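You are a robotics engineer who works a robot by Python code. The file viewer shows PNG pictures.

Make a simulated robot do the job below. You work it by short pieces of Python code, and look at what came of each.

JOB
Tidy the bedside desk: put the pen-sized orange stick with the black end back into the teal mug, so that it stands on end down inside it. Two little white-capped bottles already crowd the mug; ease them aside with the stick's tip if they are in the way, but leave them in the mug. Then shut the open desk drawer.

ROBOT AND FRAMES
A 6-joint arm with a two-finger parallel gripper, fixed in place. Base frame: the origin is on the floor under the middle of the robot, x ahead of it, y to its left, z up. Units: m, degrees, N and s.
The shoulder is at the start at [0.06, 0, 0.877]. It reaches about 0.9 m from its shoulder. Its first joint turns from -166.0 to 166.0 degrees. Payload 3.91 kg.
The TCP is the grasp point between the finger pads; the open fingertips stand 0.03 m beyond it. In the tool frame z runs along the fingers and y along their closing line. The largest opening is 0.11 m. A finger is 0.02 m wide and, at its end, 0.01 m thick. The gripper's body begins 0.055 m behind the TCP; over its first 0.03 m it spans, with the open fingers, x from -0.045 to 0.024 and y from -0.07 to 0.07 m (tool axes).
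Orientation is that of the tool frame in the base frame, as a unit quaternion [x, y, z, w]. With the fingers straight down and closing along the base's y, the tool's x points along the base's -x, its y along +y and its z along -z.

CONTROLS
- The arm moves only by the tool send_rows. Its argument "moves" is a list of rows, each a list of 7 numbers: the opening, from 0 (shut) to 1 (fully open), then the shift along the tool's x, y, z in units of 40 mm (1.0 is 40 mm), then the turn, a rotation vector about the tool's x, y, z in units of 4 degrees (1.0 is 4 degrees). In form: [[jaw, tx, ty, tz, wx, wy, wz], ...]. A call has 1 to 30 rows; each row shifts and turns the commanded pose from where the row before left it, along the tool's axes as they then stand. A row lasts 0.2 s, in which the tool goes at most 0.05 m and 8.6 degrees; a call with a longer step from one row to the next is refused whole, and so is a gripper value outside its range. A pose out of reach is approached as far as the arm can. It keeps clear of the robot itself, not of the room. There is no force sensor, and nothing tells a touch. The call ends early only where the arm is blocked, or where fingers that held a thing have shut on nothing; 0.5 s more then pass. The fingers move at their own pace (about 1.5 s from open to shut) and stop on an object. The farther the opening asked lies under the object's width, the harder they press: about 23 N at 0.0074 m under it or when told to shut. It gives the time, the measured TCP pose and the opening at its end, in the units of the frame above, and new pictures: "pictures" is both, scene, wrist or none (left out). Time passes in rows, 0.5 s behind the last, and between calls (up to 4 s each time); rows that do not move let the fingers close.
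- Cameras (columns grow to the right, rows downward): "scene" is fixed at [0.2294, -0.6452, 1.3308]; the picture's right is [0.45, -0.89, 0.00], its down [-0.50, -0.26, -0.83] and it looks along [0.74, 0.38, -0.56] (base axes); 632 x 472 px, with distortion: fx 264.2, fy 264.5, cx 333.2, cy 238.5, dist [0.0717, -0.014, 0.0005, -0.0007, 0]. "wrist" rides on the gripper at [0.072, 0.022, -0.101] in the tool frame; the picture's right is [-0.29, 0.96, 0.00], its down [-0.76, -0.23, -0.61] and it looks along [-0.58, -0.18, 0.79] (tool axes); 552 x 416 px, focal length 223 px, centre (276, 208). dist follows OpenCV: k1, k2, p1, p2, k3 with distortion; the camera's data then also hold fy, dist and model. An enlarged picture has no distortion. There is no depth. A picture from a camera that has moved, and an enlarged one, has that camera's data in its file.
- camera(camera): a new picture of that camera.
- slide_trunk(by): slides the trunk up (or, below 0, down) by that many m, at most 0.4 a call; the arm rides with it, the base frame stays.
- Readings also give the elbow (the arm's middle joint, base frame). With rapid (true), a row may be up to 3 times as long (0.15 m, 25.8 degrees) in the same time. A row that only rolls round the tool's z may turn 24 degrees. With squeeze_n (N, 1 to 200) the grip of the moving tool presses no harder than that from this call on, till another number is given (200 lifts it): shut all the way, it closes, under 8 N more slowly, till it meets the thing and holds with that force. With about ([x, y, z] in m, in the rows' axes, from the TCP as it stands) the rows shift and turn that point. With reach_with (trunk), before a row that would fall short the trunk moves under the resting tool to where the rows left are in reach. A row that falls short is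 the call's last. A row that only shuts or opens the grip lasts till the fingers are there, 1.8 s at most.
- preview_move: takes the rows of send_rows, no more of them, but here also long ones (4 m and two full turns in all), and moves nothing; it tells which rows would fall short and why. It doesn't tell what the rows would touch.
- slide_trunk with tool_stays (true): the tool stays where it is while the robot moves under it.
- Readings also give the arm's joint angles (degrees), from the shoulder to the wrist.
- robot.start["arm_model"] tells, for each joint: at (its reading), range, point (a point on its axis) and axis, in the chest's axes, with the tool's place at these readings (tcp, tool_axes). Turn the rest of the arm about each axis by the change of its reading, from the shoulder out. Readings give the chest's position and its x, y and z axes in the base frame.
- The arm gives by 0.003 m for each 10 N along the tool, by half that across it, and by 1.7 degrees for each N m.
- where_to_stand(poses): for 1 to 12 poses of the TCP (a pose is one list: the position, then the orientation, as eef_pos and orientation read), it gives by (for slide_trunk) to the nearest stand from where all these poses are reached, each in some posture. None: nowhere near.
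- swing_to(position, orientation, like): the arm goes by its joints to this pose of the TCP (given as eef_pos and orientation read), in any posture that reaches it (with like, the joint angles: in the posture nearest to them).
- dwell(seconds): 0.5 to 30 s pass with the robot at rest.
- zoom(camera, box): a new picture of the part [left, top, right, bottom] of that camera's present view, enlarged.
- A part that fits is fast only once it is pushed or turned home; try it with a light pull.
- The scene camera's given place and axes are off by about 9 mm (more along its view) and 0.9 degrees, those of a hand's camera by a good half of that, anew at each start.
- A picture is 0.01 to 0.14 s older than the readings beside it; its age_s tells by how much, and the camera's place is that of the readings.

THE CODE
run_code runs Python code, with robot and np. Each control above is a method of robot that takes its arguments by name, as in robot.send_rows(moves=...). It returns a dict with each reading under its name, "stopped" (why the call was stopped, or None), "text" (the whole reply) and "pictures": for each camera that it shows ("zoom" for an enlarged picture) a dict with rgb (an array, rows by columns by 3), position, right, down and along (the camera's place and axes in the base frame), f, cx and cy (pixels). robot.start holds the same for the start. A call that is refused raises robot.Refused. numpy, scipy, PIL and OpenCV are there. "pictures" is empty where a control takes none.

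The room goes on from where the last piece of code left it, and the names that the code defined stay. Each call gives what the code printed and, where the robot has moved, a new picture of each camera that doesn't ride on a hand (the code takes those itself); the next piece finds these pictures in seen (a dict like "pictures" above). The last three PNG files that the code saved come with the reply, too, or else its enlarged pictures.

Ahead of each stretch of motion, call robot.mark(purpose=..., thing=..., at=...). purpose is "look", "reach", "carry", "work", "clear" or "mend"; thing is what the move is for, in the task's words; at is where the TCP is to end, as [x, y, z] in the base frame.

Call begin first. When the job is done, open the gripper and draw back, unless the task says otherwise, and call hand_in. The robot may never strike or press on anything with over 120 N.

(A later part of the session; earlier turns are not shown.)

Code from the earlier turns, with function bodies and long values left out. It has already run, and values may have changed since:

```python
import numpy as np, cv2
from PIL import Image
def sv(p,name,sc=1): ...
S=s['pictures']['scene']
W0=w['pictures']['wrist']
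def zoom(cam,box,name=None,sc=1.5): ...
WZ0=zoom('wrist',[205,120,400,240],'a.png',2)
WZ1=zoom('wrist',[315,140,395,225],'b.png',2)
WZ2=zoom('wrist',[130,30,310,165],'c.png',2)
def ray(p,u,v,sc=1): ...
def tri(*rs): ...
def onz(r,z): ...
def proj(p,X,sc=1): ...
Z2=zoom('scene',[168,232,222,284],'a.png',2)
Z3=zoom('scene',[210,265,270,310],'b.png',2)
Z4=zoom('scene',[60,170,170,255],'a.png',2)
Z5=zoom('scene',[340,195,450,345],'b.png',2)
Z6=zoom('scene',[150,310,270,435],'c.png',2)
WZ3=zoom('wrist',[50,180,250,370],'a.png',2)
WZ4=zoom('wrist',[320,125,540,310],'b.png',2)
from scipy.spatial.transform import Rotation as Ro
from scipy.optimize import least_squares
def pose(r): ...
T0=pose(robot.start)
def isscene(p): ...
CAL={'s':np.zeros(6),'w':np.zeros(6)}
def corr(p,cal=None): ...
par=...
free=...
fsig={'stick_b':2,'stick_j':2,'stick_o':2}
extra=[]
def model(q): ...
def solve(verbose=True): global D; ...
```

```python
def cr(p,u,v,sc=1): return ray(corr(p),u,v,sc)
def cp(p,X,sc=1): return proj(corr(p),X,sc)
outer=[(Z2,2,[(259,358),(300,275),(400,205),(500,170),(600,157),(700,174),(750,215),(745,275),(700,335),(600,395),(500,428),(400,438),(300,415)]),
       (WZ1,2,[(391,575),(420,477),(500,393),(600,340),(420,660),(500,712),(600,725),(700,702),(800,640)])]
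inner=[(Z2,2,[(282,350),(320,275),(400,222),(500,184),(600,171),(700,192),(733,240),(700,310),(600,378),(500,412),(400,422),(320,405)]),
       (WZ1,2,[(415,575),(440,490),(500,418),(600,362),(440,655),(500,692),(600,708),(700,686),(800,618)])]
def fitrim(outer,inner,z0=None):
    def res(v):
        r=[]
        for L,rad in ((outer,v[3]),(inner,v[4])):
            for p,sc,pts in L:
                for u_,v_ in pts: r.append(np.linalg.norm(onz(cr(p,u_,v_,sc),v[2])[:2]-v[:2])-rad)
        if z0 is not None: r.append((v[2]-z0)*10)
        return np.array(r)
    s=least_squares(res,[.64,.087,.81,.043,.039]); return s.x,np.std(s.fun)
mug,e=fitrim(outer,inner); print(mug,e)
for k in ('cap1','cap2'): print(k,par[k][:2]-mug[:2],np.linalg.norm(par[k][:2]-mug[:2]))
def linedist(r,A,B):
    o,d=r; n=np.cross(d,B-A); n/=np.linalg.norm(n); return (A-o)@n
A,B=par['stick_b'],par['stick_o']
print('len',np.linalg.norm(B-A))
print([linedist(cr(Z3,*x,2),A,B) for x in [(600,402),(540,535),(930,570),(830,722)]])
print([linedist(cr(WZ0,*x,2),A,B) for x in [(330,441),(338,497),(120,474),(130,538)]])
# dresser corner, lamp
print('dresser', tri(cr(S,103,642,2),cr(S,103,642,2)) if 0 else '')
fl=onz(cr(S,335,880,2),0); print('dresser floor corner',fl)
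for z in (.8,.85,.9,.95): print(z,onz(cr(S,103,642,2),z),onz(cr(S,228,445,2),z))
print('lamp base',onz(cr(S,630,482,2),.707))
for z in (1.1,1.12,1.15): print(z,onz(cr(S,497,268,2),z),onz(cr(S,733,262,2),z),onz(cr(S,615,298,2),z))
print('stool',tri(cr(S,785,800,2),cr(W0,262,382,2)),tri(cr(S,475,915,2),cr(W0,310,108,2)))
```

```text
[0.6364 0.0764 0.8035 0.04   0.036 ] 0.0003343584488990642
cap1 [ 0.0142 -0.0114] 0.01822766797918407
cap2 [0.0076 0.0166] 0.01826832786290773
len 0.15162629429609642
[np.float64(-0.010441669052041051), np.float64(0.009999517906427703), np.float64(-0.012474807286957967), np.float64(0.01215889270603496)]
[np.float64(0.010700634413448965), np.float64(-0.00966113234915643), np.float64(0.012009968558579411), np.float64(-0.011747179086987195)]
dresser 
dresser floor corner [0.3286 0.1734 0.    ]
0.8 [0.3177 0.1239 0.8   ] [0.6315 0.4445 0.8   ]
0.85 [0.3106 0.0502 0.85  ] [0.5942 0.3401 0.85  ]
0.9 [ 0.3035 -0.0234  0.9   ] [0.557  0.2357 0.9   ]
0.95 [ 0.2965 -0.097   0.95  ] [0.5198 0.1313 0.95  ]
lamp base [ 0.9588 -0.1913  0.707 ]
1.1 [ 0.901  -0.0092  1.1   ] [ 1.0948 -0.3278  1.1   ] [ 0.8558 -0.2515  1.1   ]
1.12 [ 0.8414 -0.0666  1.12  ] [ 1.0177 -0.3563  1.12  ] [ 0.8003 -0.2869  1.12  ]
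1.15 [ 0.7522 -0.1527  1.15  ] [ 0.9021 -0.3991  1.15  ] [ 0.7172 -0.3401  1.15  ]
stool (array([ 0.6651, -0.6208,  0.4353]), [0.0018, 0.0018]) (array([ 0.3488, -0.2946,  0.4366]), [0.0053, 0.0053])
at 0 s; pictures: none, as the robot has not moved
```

```python
from scipy.spatial.transform import Slerp
from scipy.interpolate import PchipInterpolator, CubicSpline
UP=np.array([0,0,1.]); al=np.radians(50)
def unit(v): v=np.array(v,float); return v/np.linalg.norm(v)
def RA(a,h):   # a: stick direction (black->orange), h: perpendicular part of the fingers' direction
    z=np.cos(al)*a+np.sin(al)*h; x=-np.sin(al)*a+np.cos(al)*h
    return np.stack([x,np.cross(z,x),z],1)
def torows(T,poses,jaws):
    p,R=T; rows=[]
    for (q,Q),j in zip(poses,jaws):
        rows.append([float(j),*(R.T@(q-p)/.04).tolist(),*(np.degrees(Ro.from_matrix(R.T@Q).as_rotvec())/4).tolist()]); p,R=q,Q
    return rows
def path(wps,v=.035,w=6.5,blend=.12,ramp=2.5):
    Ps=np.array([x[0] for x in wps]); Rs=Ro.from_matrix([x[1] for x in wps])
    seg=[max(np.linalg.norm(Ps[i+1]-Ps[i])/v,np.degrees((Rs[i].inv()*Rs[i+1]).magnitude())/w,1e-3) for i in range(len(wps)-1)]
    t=np.r_[0,np.cumsum(seg)]; L=t[-1]; sl=Slerp(t,Rs)
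    n=int(np.ceil(L+ramp)); k=np.arange(n)+.5; sp=np.minimum(1,np.minimum(k,n-k)/ramp); s=np.cumsum(sp)/sp.sum()*L
    out=[]
    for x in s:
        hw=max(0,min(blend*L,x,L-x)); xs=np.clip(x+np.linspace(-hw,hw,11),0,L)
        out.append((np.array([np.interp(xs,t,Ps[:,i]).mean() for i in range(3)]),sl(xs).mean().as_matrix()))
    return out
def grasp_pose(clear=.003):
    A,B=par['stick_b'],par['stick_o']; a=unit((B-A)*[1,1,0]); R=RA(a,-UP)
    c=A+a*.016; c[2]=par['desk'][2]+clear
    return c-R@[.01,0,.03],R
Gp,GR=grasp_pose(); print(Gp,GR)
h=unit([.75,-.66,0]); IR=RA(-UP,h)
tip_t=GR.T@(par['stick_o']-Gp); print('tip in tool',tip_t)
spot=np.array([mug[0]-.017,mug[1]-.004,0])
Ih=spot+UP*(mug[2]+.025)-IR@tip_t; Il=spot+UP*.715-IR@tip_t
pre=Gp-GR[:,2]*.06+UP*.01
n_=unit(D(0,1,0)-D(0,0,0)); u_=unit(D(1,0,0)-D(0,0,0))
b=np.radians(35); zt=n_*np.cos(b)-UP*np.sin(b); xt=-n_*np.sin(b)-UP*np.cos(b); PR=np.stack([xt,np.cross(zt,xt),zt],1)
seq=[(pre,GR),(Gp,GR),(Gp+UP*.08,GR),(Ih,IR),(Il,IR),(Il-IR[:,2]*.05+UP*.06,IR),(D(.35,-.22,.8),PR),(D(.35,-.21,.63),PR),(D(.35,-.04,.63),PR)]
r=robot.preview_move(moves=torows(T0,seq,[.5]*len(seq))); print(r['text'])
am=robot.start['arm_model']
def fk(q,chest=np.array(robot.start['chest position'])):
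    R=np.eye(3);t=np.zeros(3);pts=[]
    for j in range(7):
        pt=np.array(am['point'][j]); pts.append(R@pt+t+chest)
        if j==2: continue
        Q=Ro.from_rotvec(unit(am['axis'][j])*np.radians(q[j]-am['at'][j])).as_matrix()
        t=R@(pt-Q@pt)+t; R=R@Q
    return R@am['tcp']+t+chest,R@np.array(am['tool_axes']).T,pts
def ik(T,q0):
    f=lambda q:np.r_[fk(q)[0]-T[0],.3*Ro.from_matrix(fk(q)[1].T@T[1]).as_rotvec(),1e-6*(q-q0)]
    return least_squares(f,q0).x
q=np.array(am['at'])
for T in seq:
    q=ik(T,q); print(T[0],q.round(0),fk(q)[2][3],fk(q)[2][5])
```

```text
[ 0.62   -0.1837  0.7395] [[-0.0809 -0.9944  0.0679]
 [-0.7618  0.1056  0.6392]
 [-0.6428  0.     -0.766 ]]
tip in tool [-0.0987  0.      0.1114]
every row is in reach
[ 0.6159 -0.222   0.7955] [  33.   67.   -0.   34.   35.   98. -118.] [ 0.3307 -0.1764  1.0476] [ 0.6019 -0.3531  0.9524]
[ 0.62   -0.1837  0.7395] [  30.   68.    0.   43.   36.   89. -121.] [ 0.3424 -0.1628  1.0422] [ 0.606  -0.3148  0.8965]
[ 0.62   -0.1837  0.8195] [  30.   62.    0.   40.   36.   96. -116.] [ 0.3263 -0.1535  1.0745] [ 0.606  -0.3148  0.9765]
[0.603  0.0869 0.9757] [-24.  28.   0.  75. -51.  63. -96.] [0.1925 0.0592 1.212 ] [0.4851 0.1906 1.1076]
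[0.603  0.0869 0.8622] [-24.  36.   0.  84. -60.  53. -79.] [0.2337 0.0778 1.1886] [0.4851 0.1906 0.9941]
[0.5742 0.1122 0.9544] [-29.  27.   0.  80. -53.  64. -89.] [0.1824 0.0665 1.2144] [0.4564 0.2159 1.0862]
[ 0.5388 -0.4306  0.8   ] [  57.   71.    0.   32. -127.  -92.   73.] [ 0.2439 -0.2805  1.0219] [ 0.4197 -0.5489  0.9176]
[ 0.5459 -0.4235  0.63  ] [  56.   88.    0.   27. -126.  -84.   63.] [ 0.2636 -0.3007  0.918 ] [ 0.4268 -0.5419  0.7476]
[ 0.6664 -0.3036  0.63  ] [  41.   86.    0.   32. -120.  -71.   69.] [ 0.3333 -0.2367  0.9311] [ 0.5473 -0.422   0.7476]
at 0 s; pictures: scene
```

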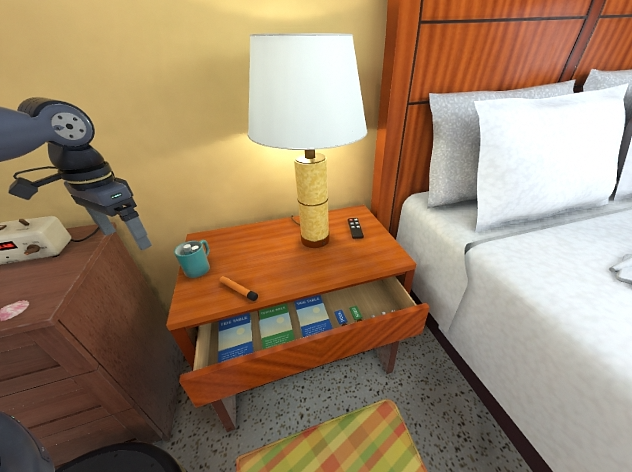

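```python
LAST=robot.start
def go(wps,jaw,preview=True,**kw):
    global LAST
    pk={k:kw.pop(k) for k in ('v','w','blend','ramp') if k in kw}
    T=pose(LAST); ps=path([T]+wps,**pk)
    js=jaw(len(ps)) if callable(jaw) else [jaw]*len(ps)
    rows=torows(T,ps,js); print(len(rows),'rows')
    if preview:
        t=robot.preview_move(moves=rows)['text']
        if 'every row is in reach' not in t: print(t); raise RuntimeError('preview')
    LAST=robot.send_rows(moves=rows,**kw); print(LAST['text'])
    p,R=pose(LAST); print('err',p-wps[-1][0],np.degrees(Ro.from_matrix(R@wps[-1][1].T).as_rotvec()))
    return LAST
robot.mark(purpose='reach',thing='orange stick with the black end',at=Gp.tolist())
go([(pre,GR)],lambda n:np.linspace(1,.5,n))
T1=pose(LAST)
W1=robot.camera(camera='wrist')['pictures']['wrist']
def ov(p,pts,name,sc=2):
    im=cv2.resize(np.asarray(p['rgb']).astype(np.uint8),None,fx=sc,fy=sc,interpolation=cv2.INTER_CUBIC)
    for x,y in cp(p,np.array(pts),sc):
        if abs(x)<5000 and abs(y)<5000: cv2.circle(im,(int(round(x)),int(round(y))),2,(255,0,255),-1)
    Image.fromarray(im).save(name)
def circ(c,r,ax=UP,n=24):
    e1=unit(np.cross(ax,[.3,.5,.81]));e2=np.cross(ax,e1)
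    return [np.array(c)+r*(np.cos(t)*e1+np.sin(t)*e2) for t in np.linspace(0,2*np.pi,n,endpoint=False)]
def mpts():
    a=unit(par['stick_o']-par['stick_b'])
    return [par[k] for k in free]+circ(mug[:3],mug[3])+circ(par['stick_j'],.012,a,12)+circ(par['stick_o'],.0102,a,12)+[D(0,0,par['desk'][2]),D(0,par['desk'][5],par['desk'][2])]
ov(W1,mpts(),'a.png')
```

```text
17 rows
clock: 4.5
eef_pos: [0.6163, -0.2214, 0.7967]
orientation: [-0.629, 0.698, 0.229, 0.254]
opening: 0.055
joint angles: [33.0, 66.4, 0.0, 34.9, 35.2, 97.8, -118.1]
elbow: [0.3304, -0.1748, 1.0488]
joints allow a turn about the tool's z of: [290.0, -50.0]
trunk travel left (down, up): [-0.317, 0.273]
chest position: [0.0003, -0.0009, 0.876]
chest axes: [[1.0, 0.0, -0.0011], [0.0, 1.0, 0.0004], [0.0011, -0.0004, 1.0]]
err [0.0004 0.0006 0.0012] [0.0013 0.0086 0.1133]
at 4 s; pictures: scene, a.png
```

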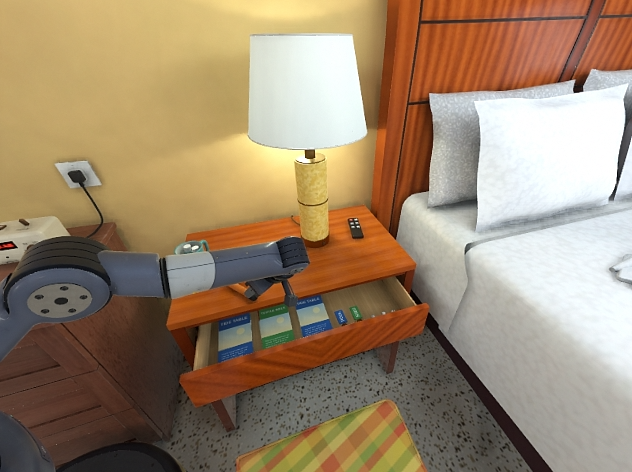

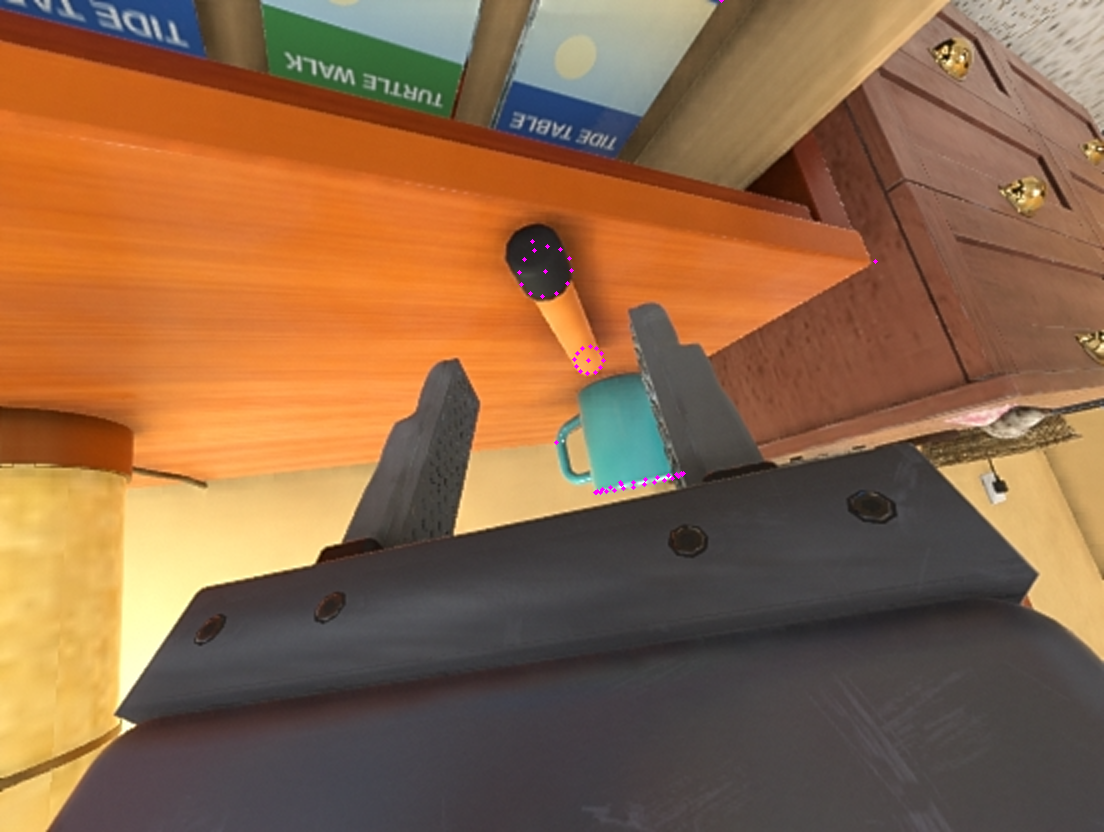

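```python
V1=zoom('wrist',[220,100,350,260]); ov(V1,mpts(),'a.png')
V2=zoom('wrist',[340,0,470,150]); ov(V2,mpts(),'b.png')
```

```text
at 4 s; pictures: a.png, b.png
```

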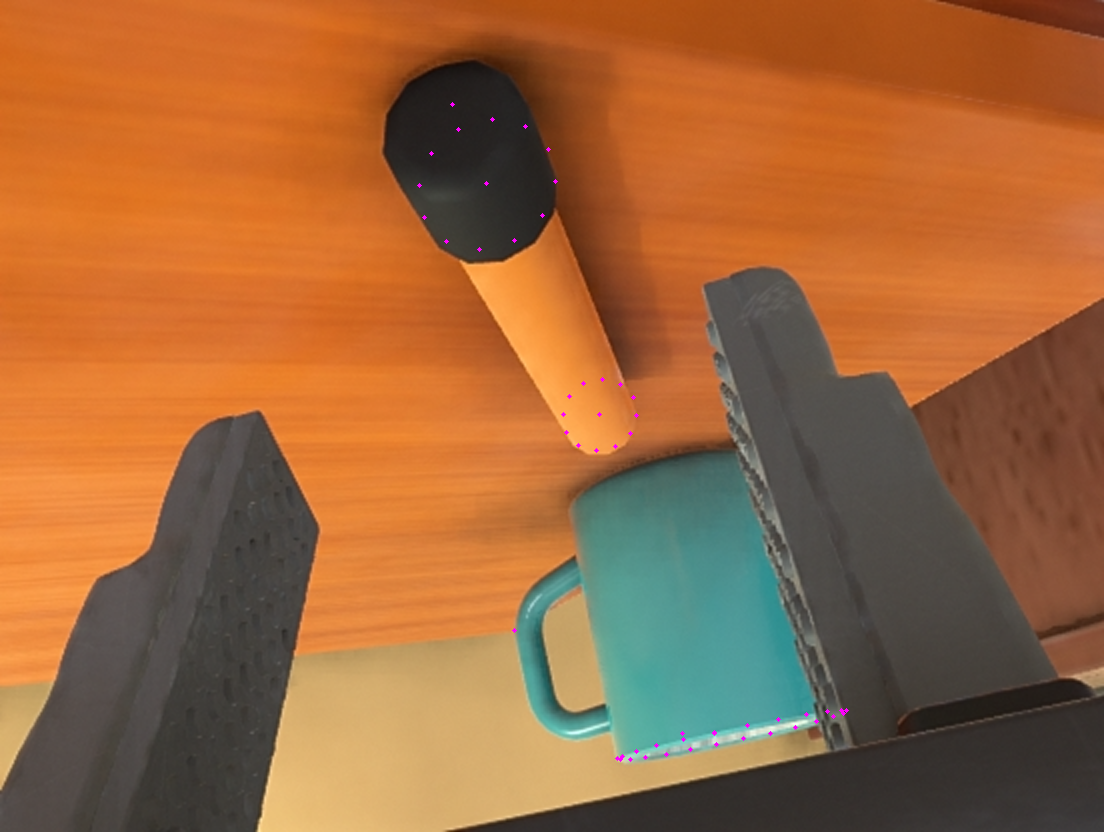

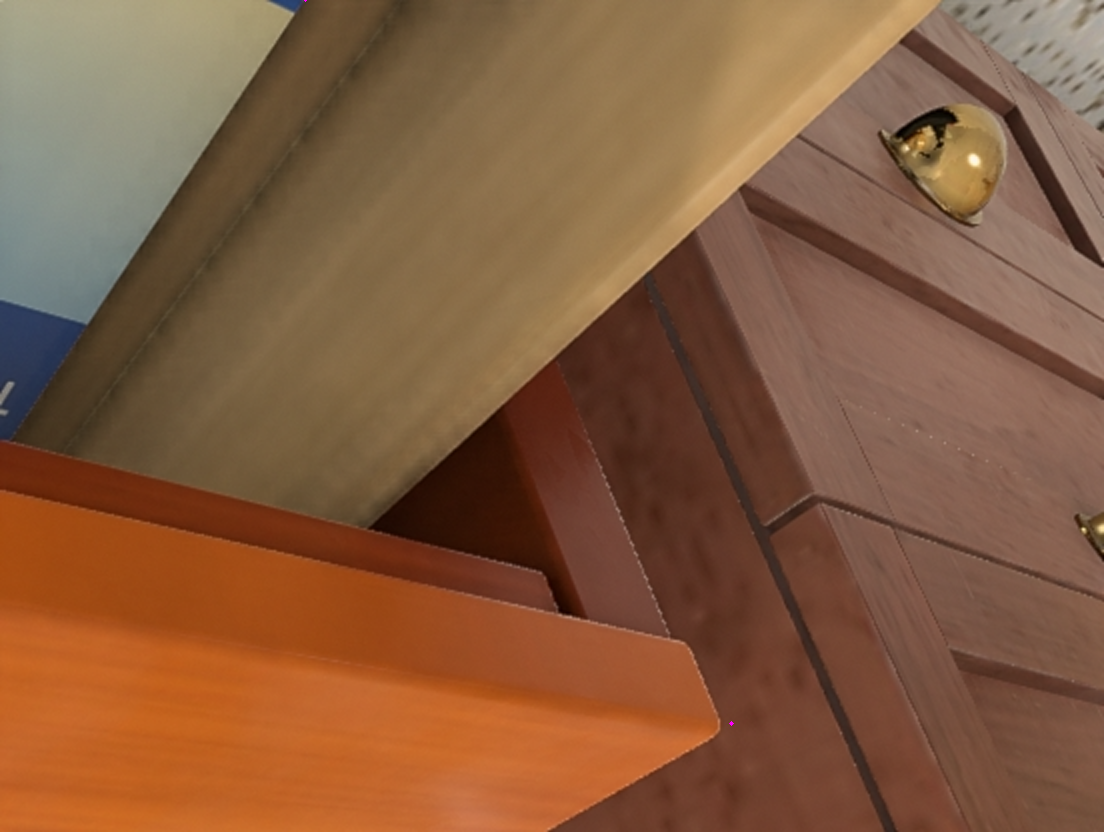

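```python
free['stick_b'].append((V1,458,137,2)); free['stick_j'].append((V1,486,196,2)); free['stick_o'].append((V1,599,418,2))
free['bro1'].append((V2,294,14,2))
def addfree(k,o):
    free[k]=o; par[k]=tri(*[cr(*x) for x in o])[0]
addfree('bro4',[(V2,85,324,2),(Z6,686,171,2)])
addfree('topbot',[(V2,688,642,2),(Z6,320,158,2)])
addfree('rail',[(V2,543,572,2),(Z6,443,149,2)])
extra.append(lambda q,D:[(D(0,0,q['desk'][2]),V2,722,728,2,1.5)])
solve()
mug,e=fitrim(outer,inner); print(mug,e)
print(grasp_pose()[0],Gp)
def toD(X):
    O=D(0,0,0); return np.array([(X-O)@(D(1,0,0)-O),(X-O)@(D(0,1,0)-O),X[2]])
print(toD(par['rail']),toD(par['topbot']))
```

```text
[0.4799 0.0335 0.9768] 252 207 [-3.1572 -3.1496]
[ 0.4799 -0.0777  0.977 ] 794 132 [0.4377 3.4654]
cost 18.953711415379136 71
s [ 0.0035  0.0002  0.0181 -0.0237 -0.0053  0.0079] +- [0.0025 0.0019 0.0028 0.0019 0.0025 0.0018]
w [ 0.0008 -0.0029  0.0027 -0.0028  0.0006  0.0055] +- [0.0007 0.0009 0.0013 0.0016 0.0018 0.0015]
desk [ 0.4484 -0.0264  0.7081 -0.7868  0.7781  0.4566] +- [0.0008 0.0006 0.0011 0.0023 0.0028 0.0018]
dr [0.0385 0.144  0.6636 0.5299 0.0174] +- [0.0005 0.0006 0.0013 0.0018 0.0004]
scr [ 0.0235  0.0251  0.0458 -0.0649] +- [0.0005 0.0003 0.0005 0.0011]
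fin [0.0098 0.0556 0.0291] +- [0.0003 0.0004 0.0009]
body [ 0.0226  0.0552 -0.0748] +- [0.0006 0.0006 0.0012]
t0 [0.     0.0006 0.0004] +- [0.0006 0.0005 0.0007]
cap1 [0.6509 0.066  0.801 ] +- [0.0012 0.0008 0.0017]
cap2 [0.6442 0.0941 0.8016] +- [0.0012 0.0009 0.0018]
stick_b [ 0.6195 -0.1857  0.7231] +- [0.0007 0.0012 0.0012]
stick_j [ 0.6232 -0.1609  0.7191] +- [0.0007 0.0011 0.0012]
stick_o [ 0.6353 -0.0362  0.7191] +- [0.0008 0.0011 0.0013]
bro1 [ 0.504  -0.1058  0.5611] +- [0.0008 0.0007 0.0015]
bro2 [ 0.5754 -0.1743  0.5605] +- [0.001  0.001  0.0021]
bro3 [ 0.5965 -0.1953  0.5608] +- [0.0011 0.001  0.0022]
bro4 [ 0.5552 -0.0536  0.5615] +- [0.0007 0.0021 0.0024]
topbot [ 0.4488 -0.0281  0.6863] +- [0.0009 0.0012 0.0012]
rail [ 0.4778 -0.0481  0.6683] +- [0.0008 0.0013 0.0013]
[0.6367 0.0775 0.8045 0.04   0.036 ] 0.0003080588376405418
[ 0.6199 -0.1814  0.7405] [ 0.62   -0.1837  0.7395]
[0.0361 0.0055 0.6683] [ 0.0014 -0.0009  0.6863]
at 4 s; pictures: none, as the robot has not moved
```

```python
Gp,GR=grasp_pose(.003); Gp=Gp+[0,-.001,0]
robot.mark(purpose='reach',thing='orange stick with the black end',at=Gp.tolist())
T=pose(LAST); ps=path([T,(Gp,GR)],v=.02,ramp=2)
rows=torows(T,ps,np.linspace(.5,.4,len(ps)))+[[.4,0,0,0,0,0,0],[0,0,0,0,0,0,0]]
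LAST=robot.send_rows(moves=rows); print(LAST['text']); T2=pose(LAST); print(T2[0]-Gp)
W2=robot.camera(camera='wrist')['pictures']['wrist']; ov(W2,mpts(),'a.png')
V3=zoom('wrist',[220,120,360,290]); ov(V3,mpts(),'b.png')
```

```text
clock: 6.7
eef_pos: [0.6193, -0.1827, 0.7393]
orientation: [-0.628, 0.697, 0.231, 0.256]
opening: 0.0216
joint angles: [30.0, 67.4, 0.0, 43.4, 36.2, 88.6, -121.3]
elbow: [0.3431, -0.1639, 1.0464]
joints allow a turn about the tool's z of: [290.0, -50.0]
trunk travel left (down, up): [-0.317, 0.273]
chest position: [0.0004, -0.0009, 0.876]
chest axes: [[1.0, 0.0, -0.0012], [0.0, 1.0, 0.0003], [0.0012, -0.0003, 1.0]]
[-0.0006 -0.0003 -0.0012]
at 7 s; pictures: scene, a.png, b.png
```

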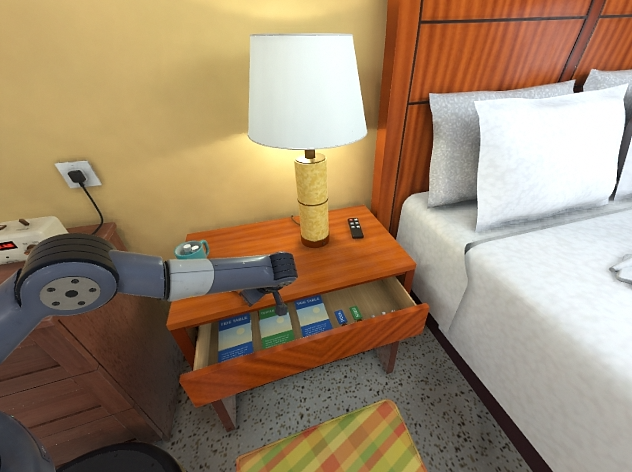

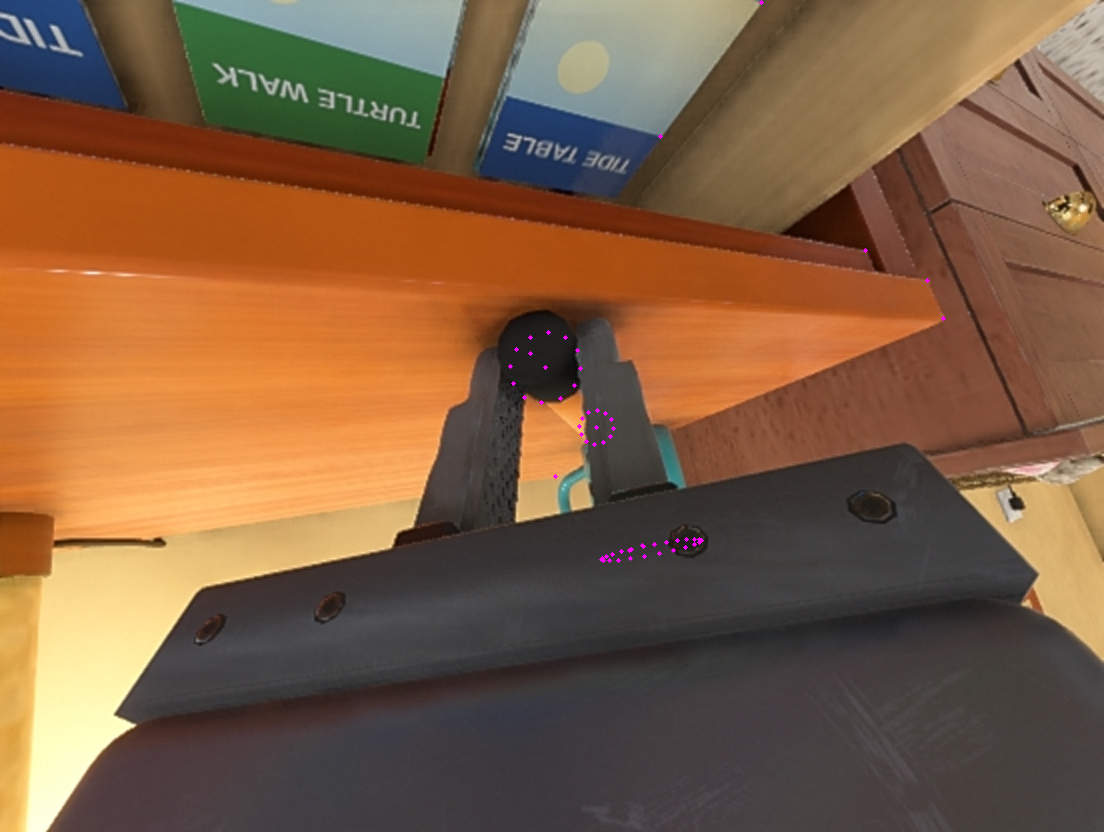

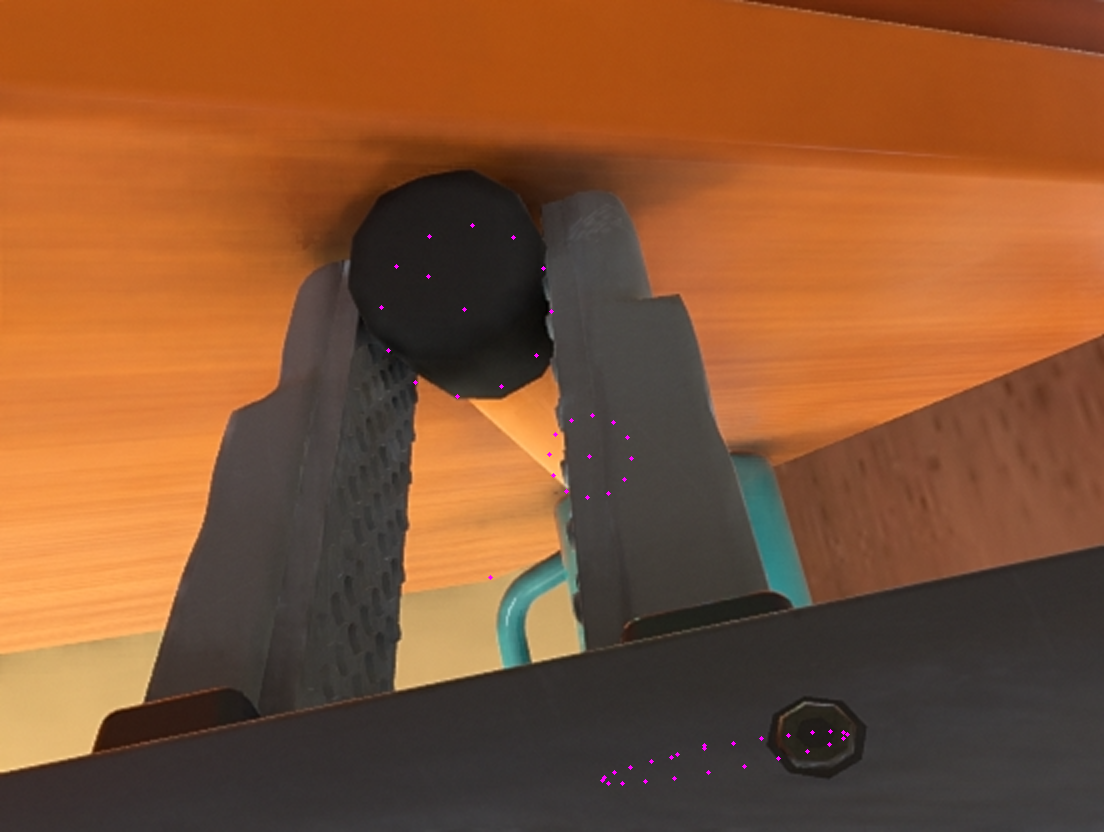

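```python
tip_t=T2[1].T@(par['stick_o']-T2[0]); tip_t[1]=0
top_t=T2[1].T@(np.r_[par['stick_b'][:2],.7205]-T2[0]); top_t[1]=0
print(tip_t,top_t,IR@unit(tip_t-top_t))
dfree=-unit(np.r_[par['cap1'][:2]+par['cap2'][:2]-2*mug[:2],0])
spot=np.r_[mug[:2],0]+dfree*.017; print(spot)
tip0=T2[0]+T2[1]@tip_t
sl=Slerp([0,1],Ro.from_matrix([T2[1],IR]))
wps=[(tip0,T2[1]),(tip0+UP*.045,sl(.03).as_matrix()),(np.array([.628,-.012,.84]),sl(.62).as_matrix()),(spot+UP*(mug[2]+.03),IR)]
ps=path(wps,v=.025,w=6.5); tps=[(p-R@tip_t,R) for p,R in ps]
rows=torows(T2,tps,[0]*len(tps))
for (p,R),(q,_),r in zip(ps,tps,rows): print(p,q,round(np.linalg.norm(r[1:4])*.04,3),round(np.linalg.norm(r[4:])*4,1))
t=robot.preview_move(moves=rows)['text']; print(t)
assert 'every row' in t
robot.mark(purpose='carry',thing='orange stick with the black end',at=(spot+UP*.716-IR@tip_t).tolist())
LAST=robot.send_rows(moves=rows); print(LAST['text']); T3=pose(LAST)
def spts(T):
    a=T[1]@unit(tip_t-top_t); tp=T[0]+T[1]@tip_t
    return circ(tp,.0102,a,12)+circ(T[0]+T[1]@top_t,.012,a,12)+circ(mug[:3],mug[4])+[par['cap1'],par['cap2']]
W3=robot.camera(camera='wrist')['pictures']['wrist']
V4=zoom('wrist',[220,120,360,290]); ov(V4,spts(T3),'a.png')
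Z7=zoom('scene',[120,165,240,285]); ov(Z7,spts(T3),'b.png')
```

```text
[-0.0993  0.      0.1108] [0.0145 0.     0.0124] [ 0.0116 -0.0102 -0.9999]
[0.6202 0.0735 0.    ]
[ 0.6346 -0.0361  0.724 ] [ 0.6196 -0.1826  0.7448] 0.006 0.3
[ 0.6346 -0.0361  0.7385] [ 0.6205 -0.1824  0.7615] 0.017 1.0
[ 0.6343 -0.0349  0.7552] [ 0.6237 -0.1801  0.7861] 0.025 3.8
[ 0.6338 -0.0332  0.7683] [ 0.6272 -0.1761  0.8093] 0.024 4.8
[ 0.6332 -0.0311  0.7793] [ 0.6308 -0.1705  0.8315] 0.023 5.4
[ 0.6326 -0.0287  0.7875] [ 0.6342 -0.1626  0.8523] 0.022 6.2
[ 0.6319 -0.0262  0.7954] [ 0.6369 -0.1533  0.8725] 0.022 6.3
[ 0.6312 -0.0236  0.8033] [ 0.6388 -0.1428  0.8922] 0.022 6.3
[ 0.6305 -0.0211  0.8112] [ 0.6399 -0.131   0.9111] 0.022 6.3
[ 0.6298 -0.0186  0.8192] [ 0.6401 -0.1183  0.9292] 0.022 6.3
[ 0.6291 -0.0155  0.8266] [ 0.6395 -0.104   0.9458] 0.022 6.3
[ 0.6283 -0.0101  0.8323] [ 0.638  -0.0866  0.9595] 0.022 6.3
[ 0.6273 -0.0023  0.8361] [ 0.6355 -0.0661  0.9702] 0.023 6.3
[0.6262 0.0081 0.8379] [ 0.632  -0.0427  0.9777] 0.025 6.3
[0.625  0.0208 0.8379] [ 0.6276 -0.0165  0.9819] 0.027 6.3
[0.6237 0.0347 0.837 ] [0.6224 0.011  0.9839] 0.028 6.3
[0.6224 0.0486 0.8361] [0.6165 0.0385 0.9845] 0.028 6.3
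[0.6212 0.0624 0.8352] [0.61   0.0658 0.9836] 0.028 6.3
[0.6204 0.0708 0.8347] [0.6058 0.0821 0.9823] 0.017 3.8
[0.6202 0.0735 0.8345] [0.6043 0.0875 0.9818] 0.006 1.3
every row is in reach
clock: 11.9
eef_pos: [0.6061, 0.0886, 0.9817]
orientation: [0.848, -0.318, 0.396, 0.152]
opening: 0.0216
joint angles: [-24.2, 28.2, 0.0, 73.6, -51.2, 63.9, -96.7]
elbow: [0.1936, 0.0581, 1.2126]
joints allow a turn about the tool's z of: [270.0, -70.0]
trunk travel left (down, up): [-0.317, 0.273]
chest position: [-0.0001, 0.0005, 0.8766]
chest axes: [[1.0, 0.0, -0.0007], [0.0, 1.0, -0.0008], [0.0007, 0.0008, 1.0]]
at 12 s; pictures: scene, a.png, b.png
```

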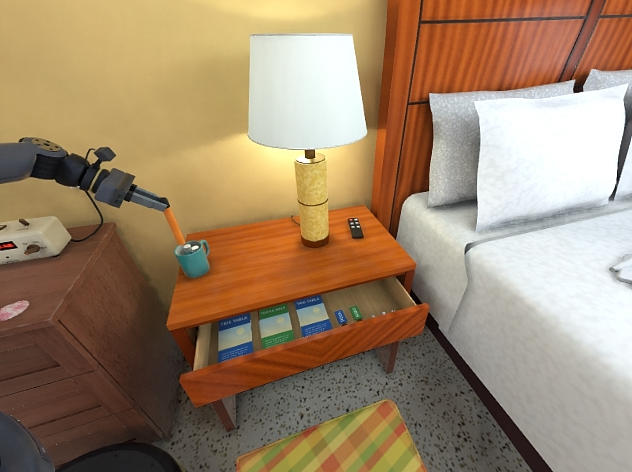

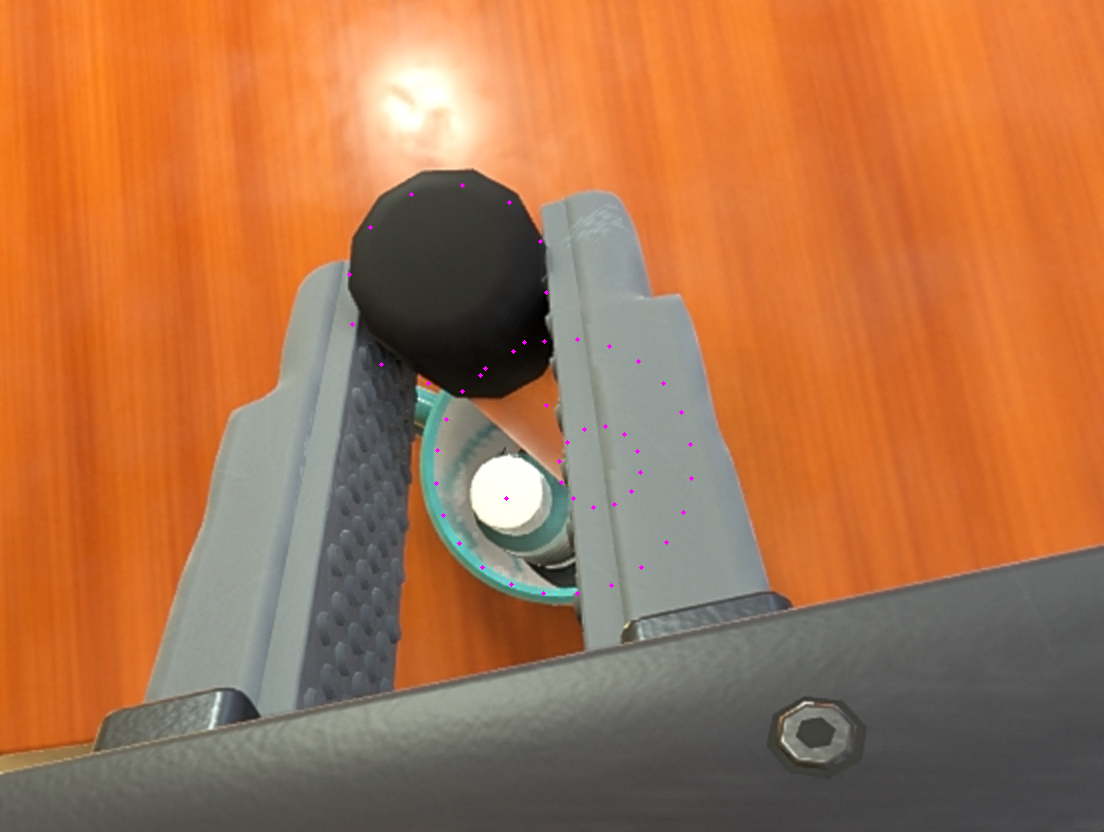

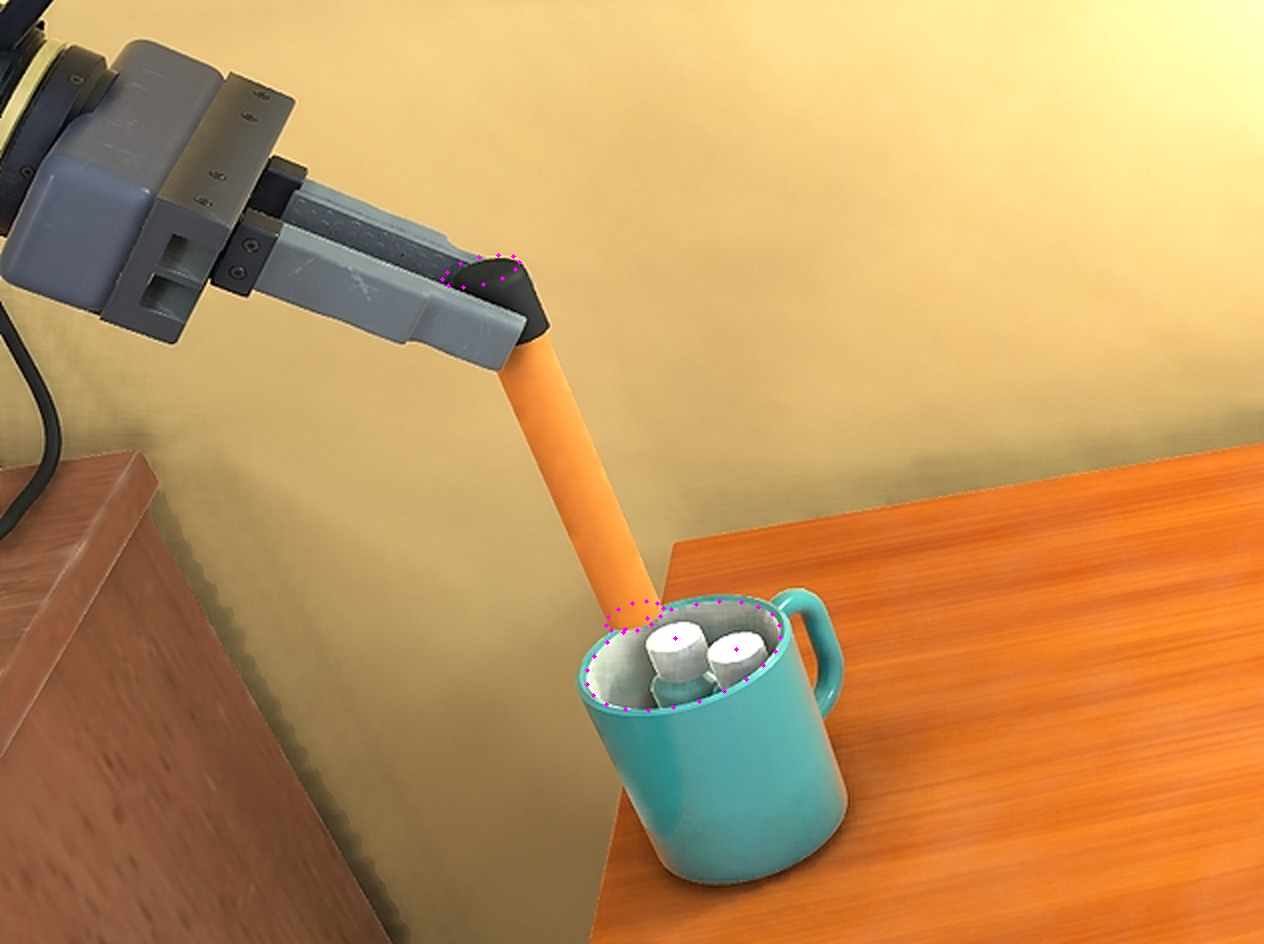

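```python
print('tip now',T3[0]+T3[1]@tip_t)
Il=spot+UP*.7165-IR@tip_t
robot.mark(purpose='carry',thing='orange stick with the black end',at=Il.tolist())
go([(Il+UP*.085,IR),(Il,IR)],0,v=.016,ramp=3)
T4=pose(LAST); print('tip',T4[0]+T4[1]@tip_t)
V5=zoom('wrist',[220,120,360,290]); ov(V5,spts(T4),'a.png')
Z8=zoom('scene',[140,200,230,285]); ov(Z8,spts(T4),'b.png')
```

```text
tip now [0.6217 0.0737 0.8345]
11 rows
clock: 14.6
eef_pos: [0.6037, 0.086, 0.8644]
orientation: [0.847, -0.324, 0.395, 0.15]
opening: 0.0216
joint angles: [-24.2, 35.9, 0.0, 83.8, -59.9, 53.7, -79.0]
elbow: [0.2308, 0.0767, 1.188]
joints allow a turn about the tool's z of: [250.0, -90.0]
trunk travel left (down, up): [-0.317, 0.273]
chest position: [-0.0, 0.0006, 0.8766]
chest axes: [[1.0, 0.0, -0.0008], [0.0, 1.0, -0.0009], [0.0008, 0.0009, 1.0]]
err [-0.0006 -0.0015  0.0006] [ 0.1039 -0.0433 -0.4689]
tip [0.6195 0.0722 0.7171]
at 15 s; pictures: scene, a.png, b.png
```

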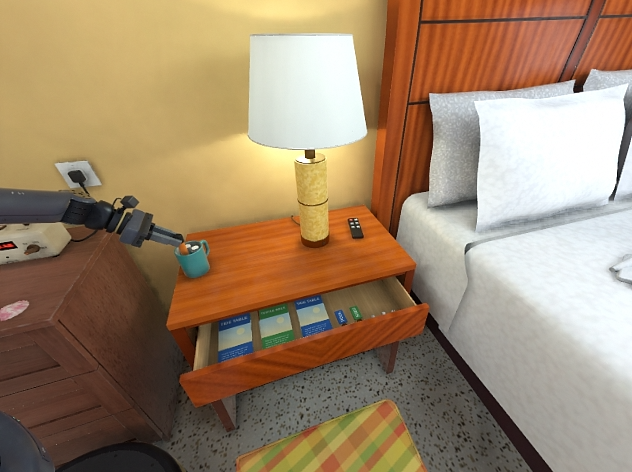

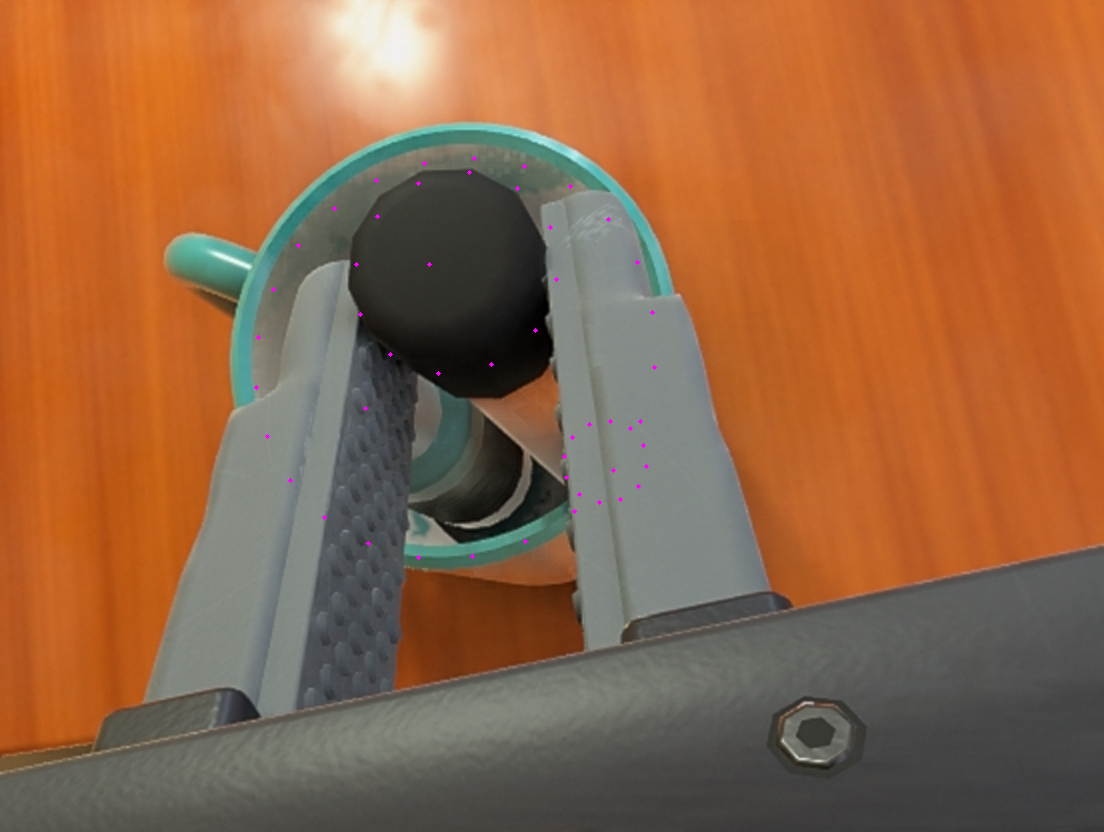

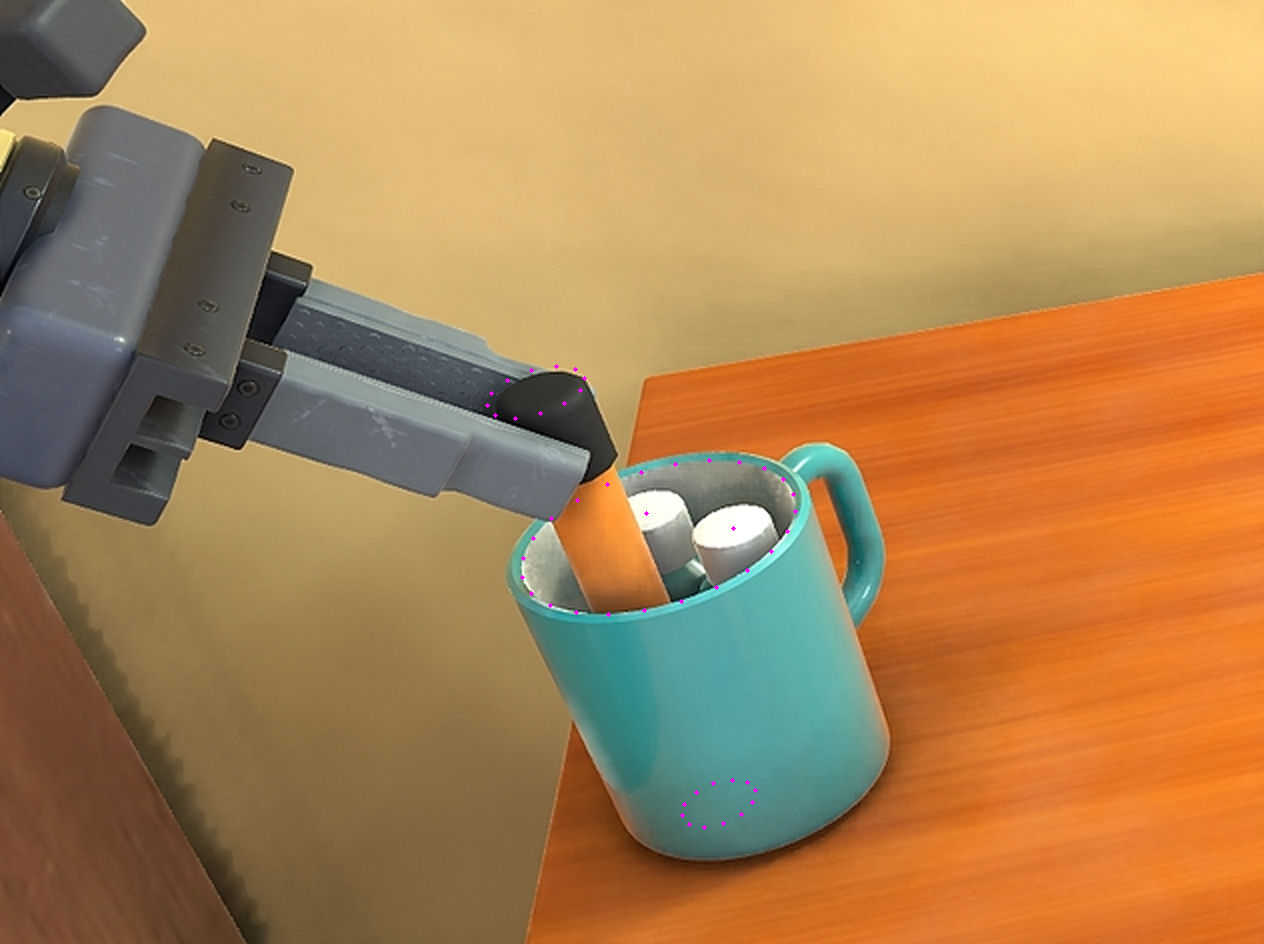

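```python
Cl=T4[0]-IR[:,2]*.055+UP*.04
robot.mark(purpose='clear',thing='orange stick with the black end',at=Cl.tolist())
ps=path([T4,(T4[0]-IR[:,2]*.035+UP*.01,T4[1]),(Cl,T4[1])],v=.025,ramp=2)
rows=[[.25,0,0,0,0,0,0],[.55,0,0,0,0,0,0]]+torows(T4,ps,[.55]*len(ps))
LAST=robot.send_rows(moves=rows); print(LAST['text']); T5=pose(LAST)
V6=zoom('wrist',[200,90,360,260],'a.png',2)
Z9=zoom('scene',[140,200,230,285]); ov(Z9,spts(T4),'b.png')
```

```text
clock: 17.2
eef_pos: [0.5708, 0.1154, 0.9402]
orientation: [0.847, -0.324, 0.394, 0.151]
opening: 0.0608
joint angles: [-29.1, 27.8, 0.0, 81.6, -54.0, 63.2, -86.4]
elbow: [0.1845, 0.0699, 1.2157]
joints allow a turn about the tool's z of: [250.0, -80.0]
trunk travel left (down, up): [-0.317, 0.273]
chest position: [-0.0001, 0.0006, 0.8766]
chest axes: [[1.0, 0.0, -0.0006], [0.0, 1.0, -0.0009], [0.0006, 0.0009, 1.0]]
at 17 s; pictures: scene, a.png, b.png
```

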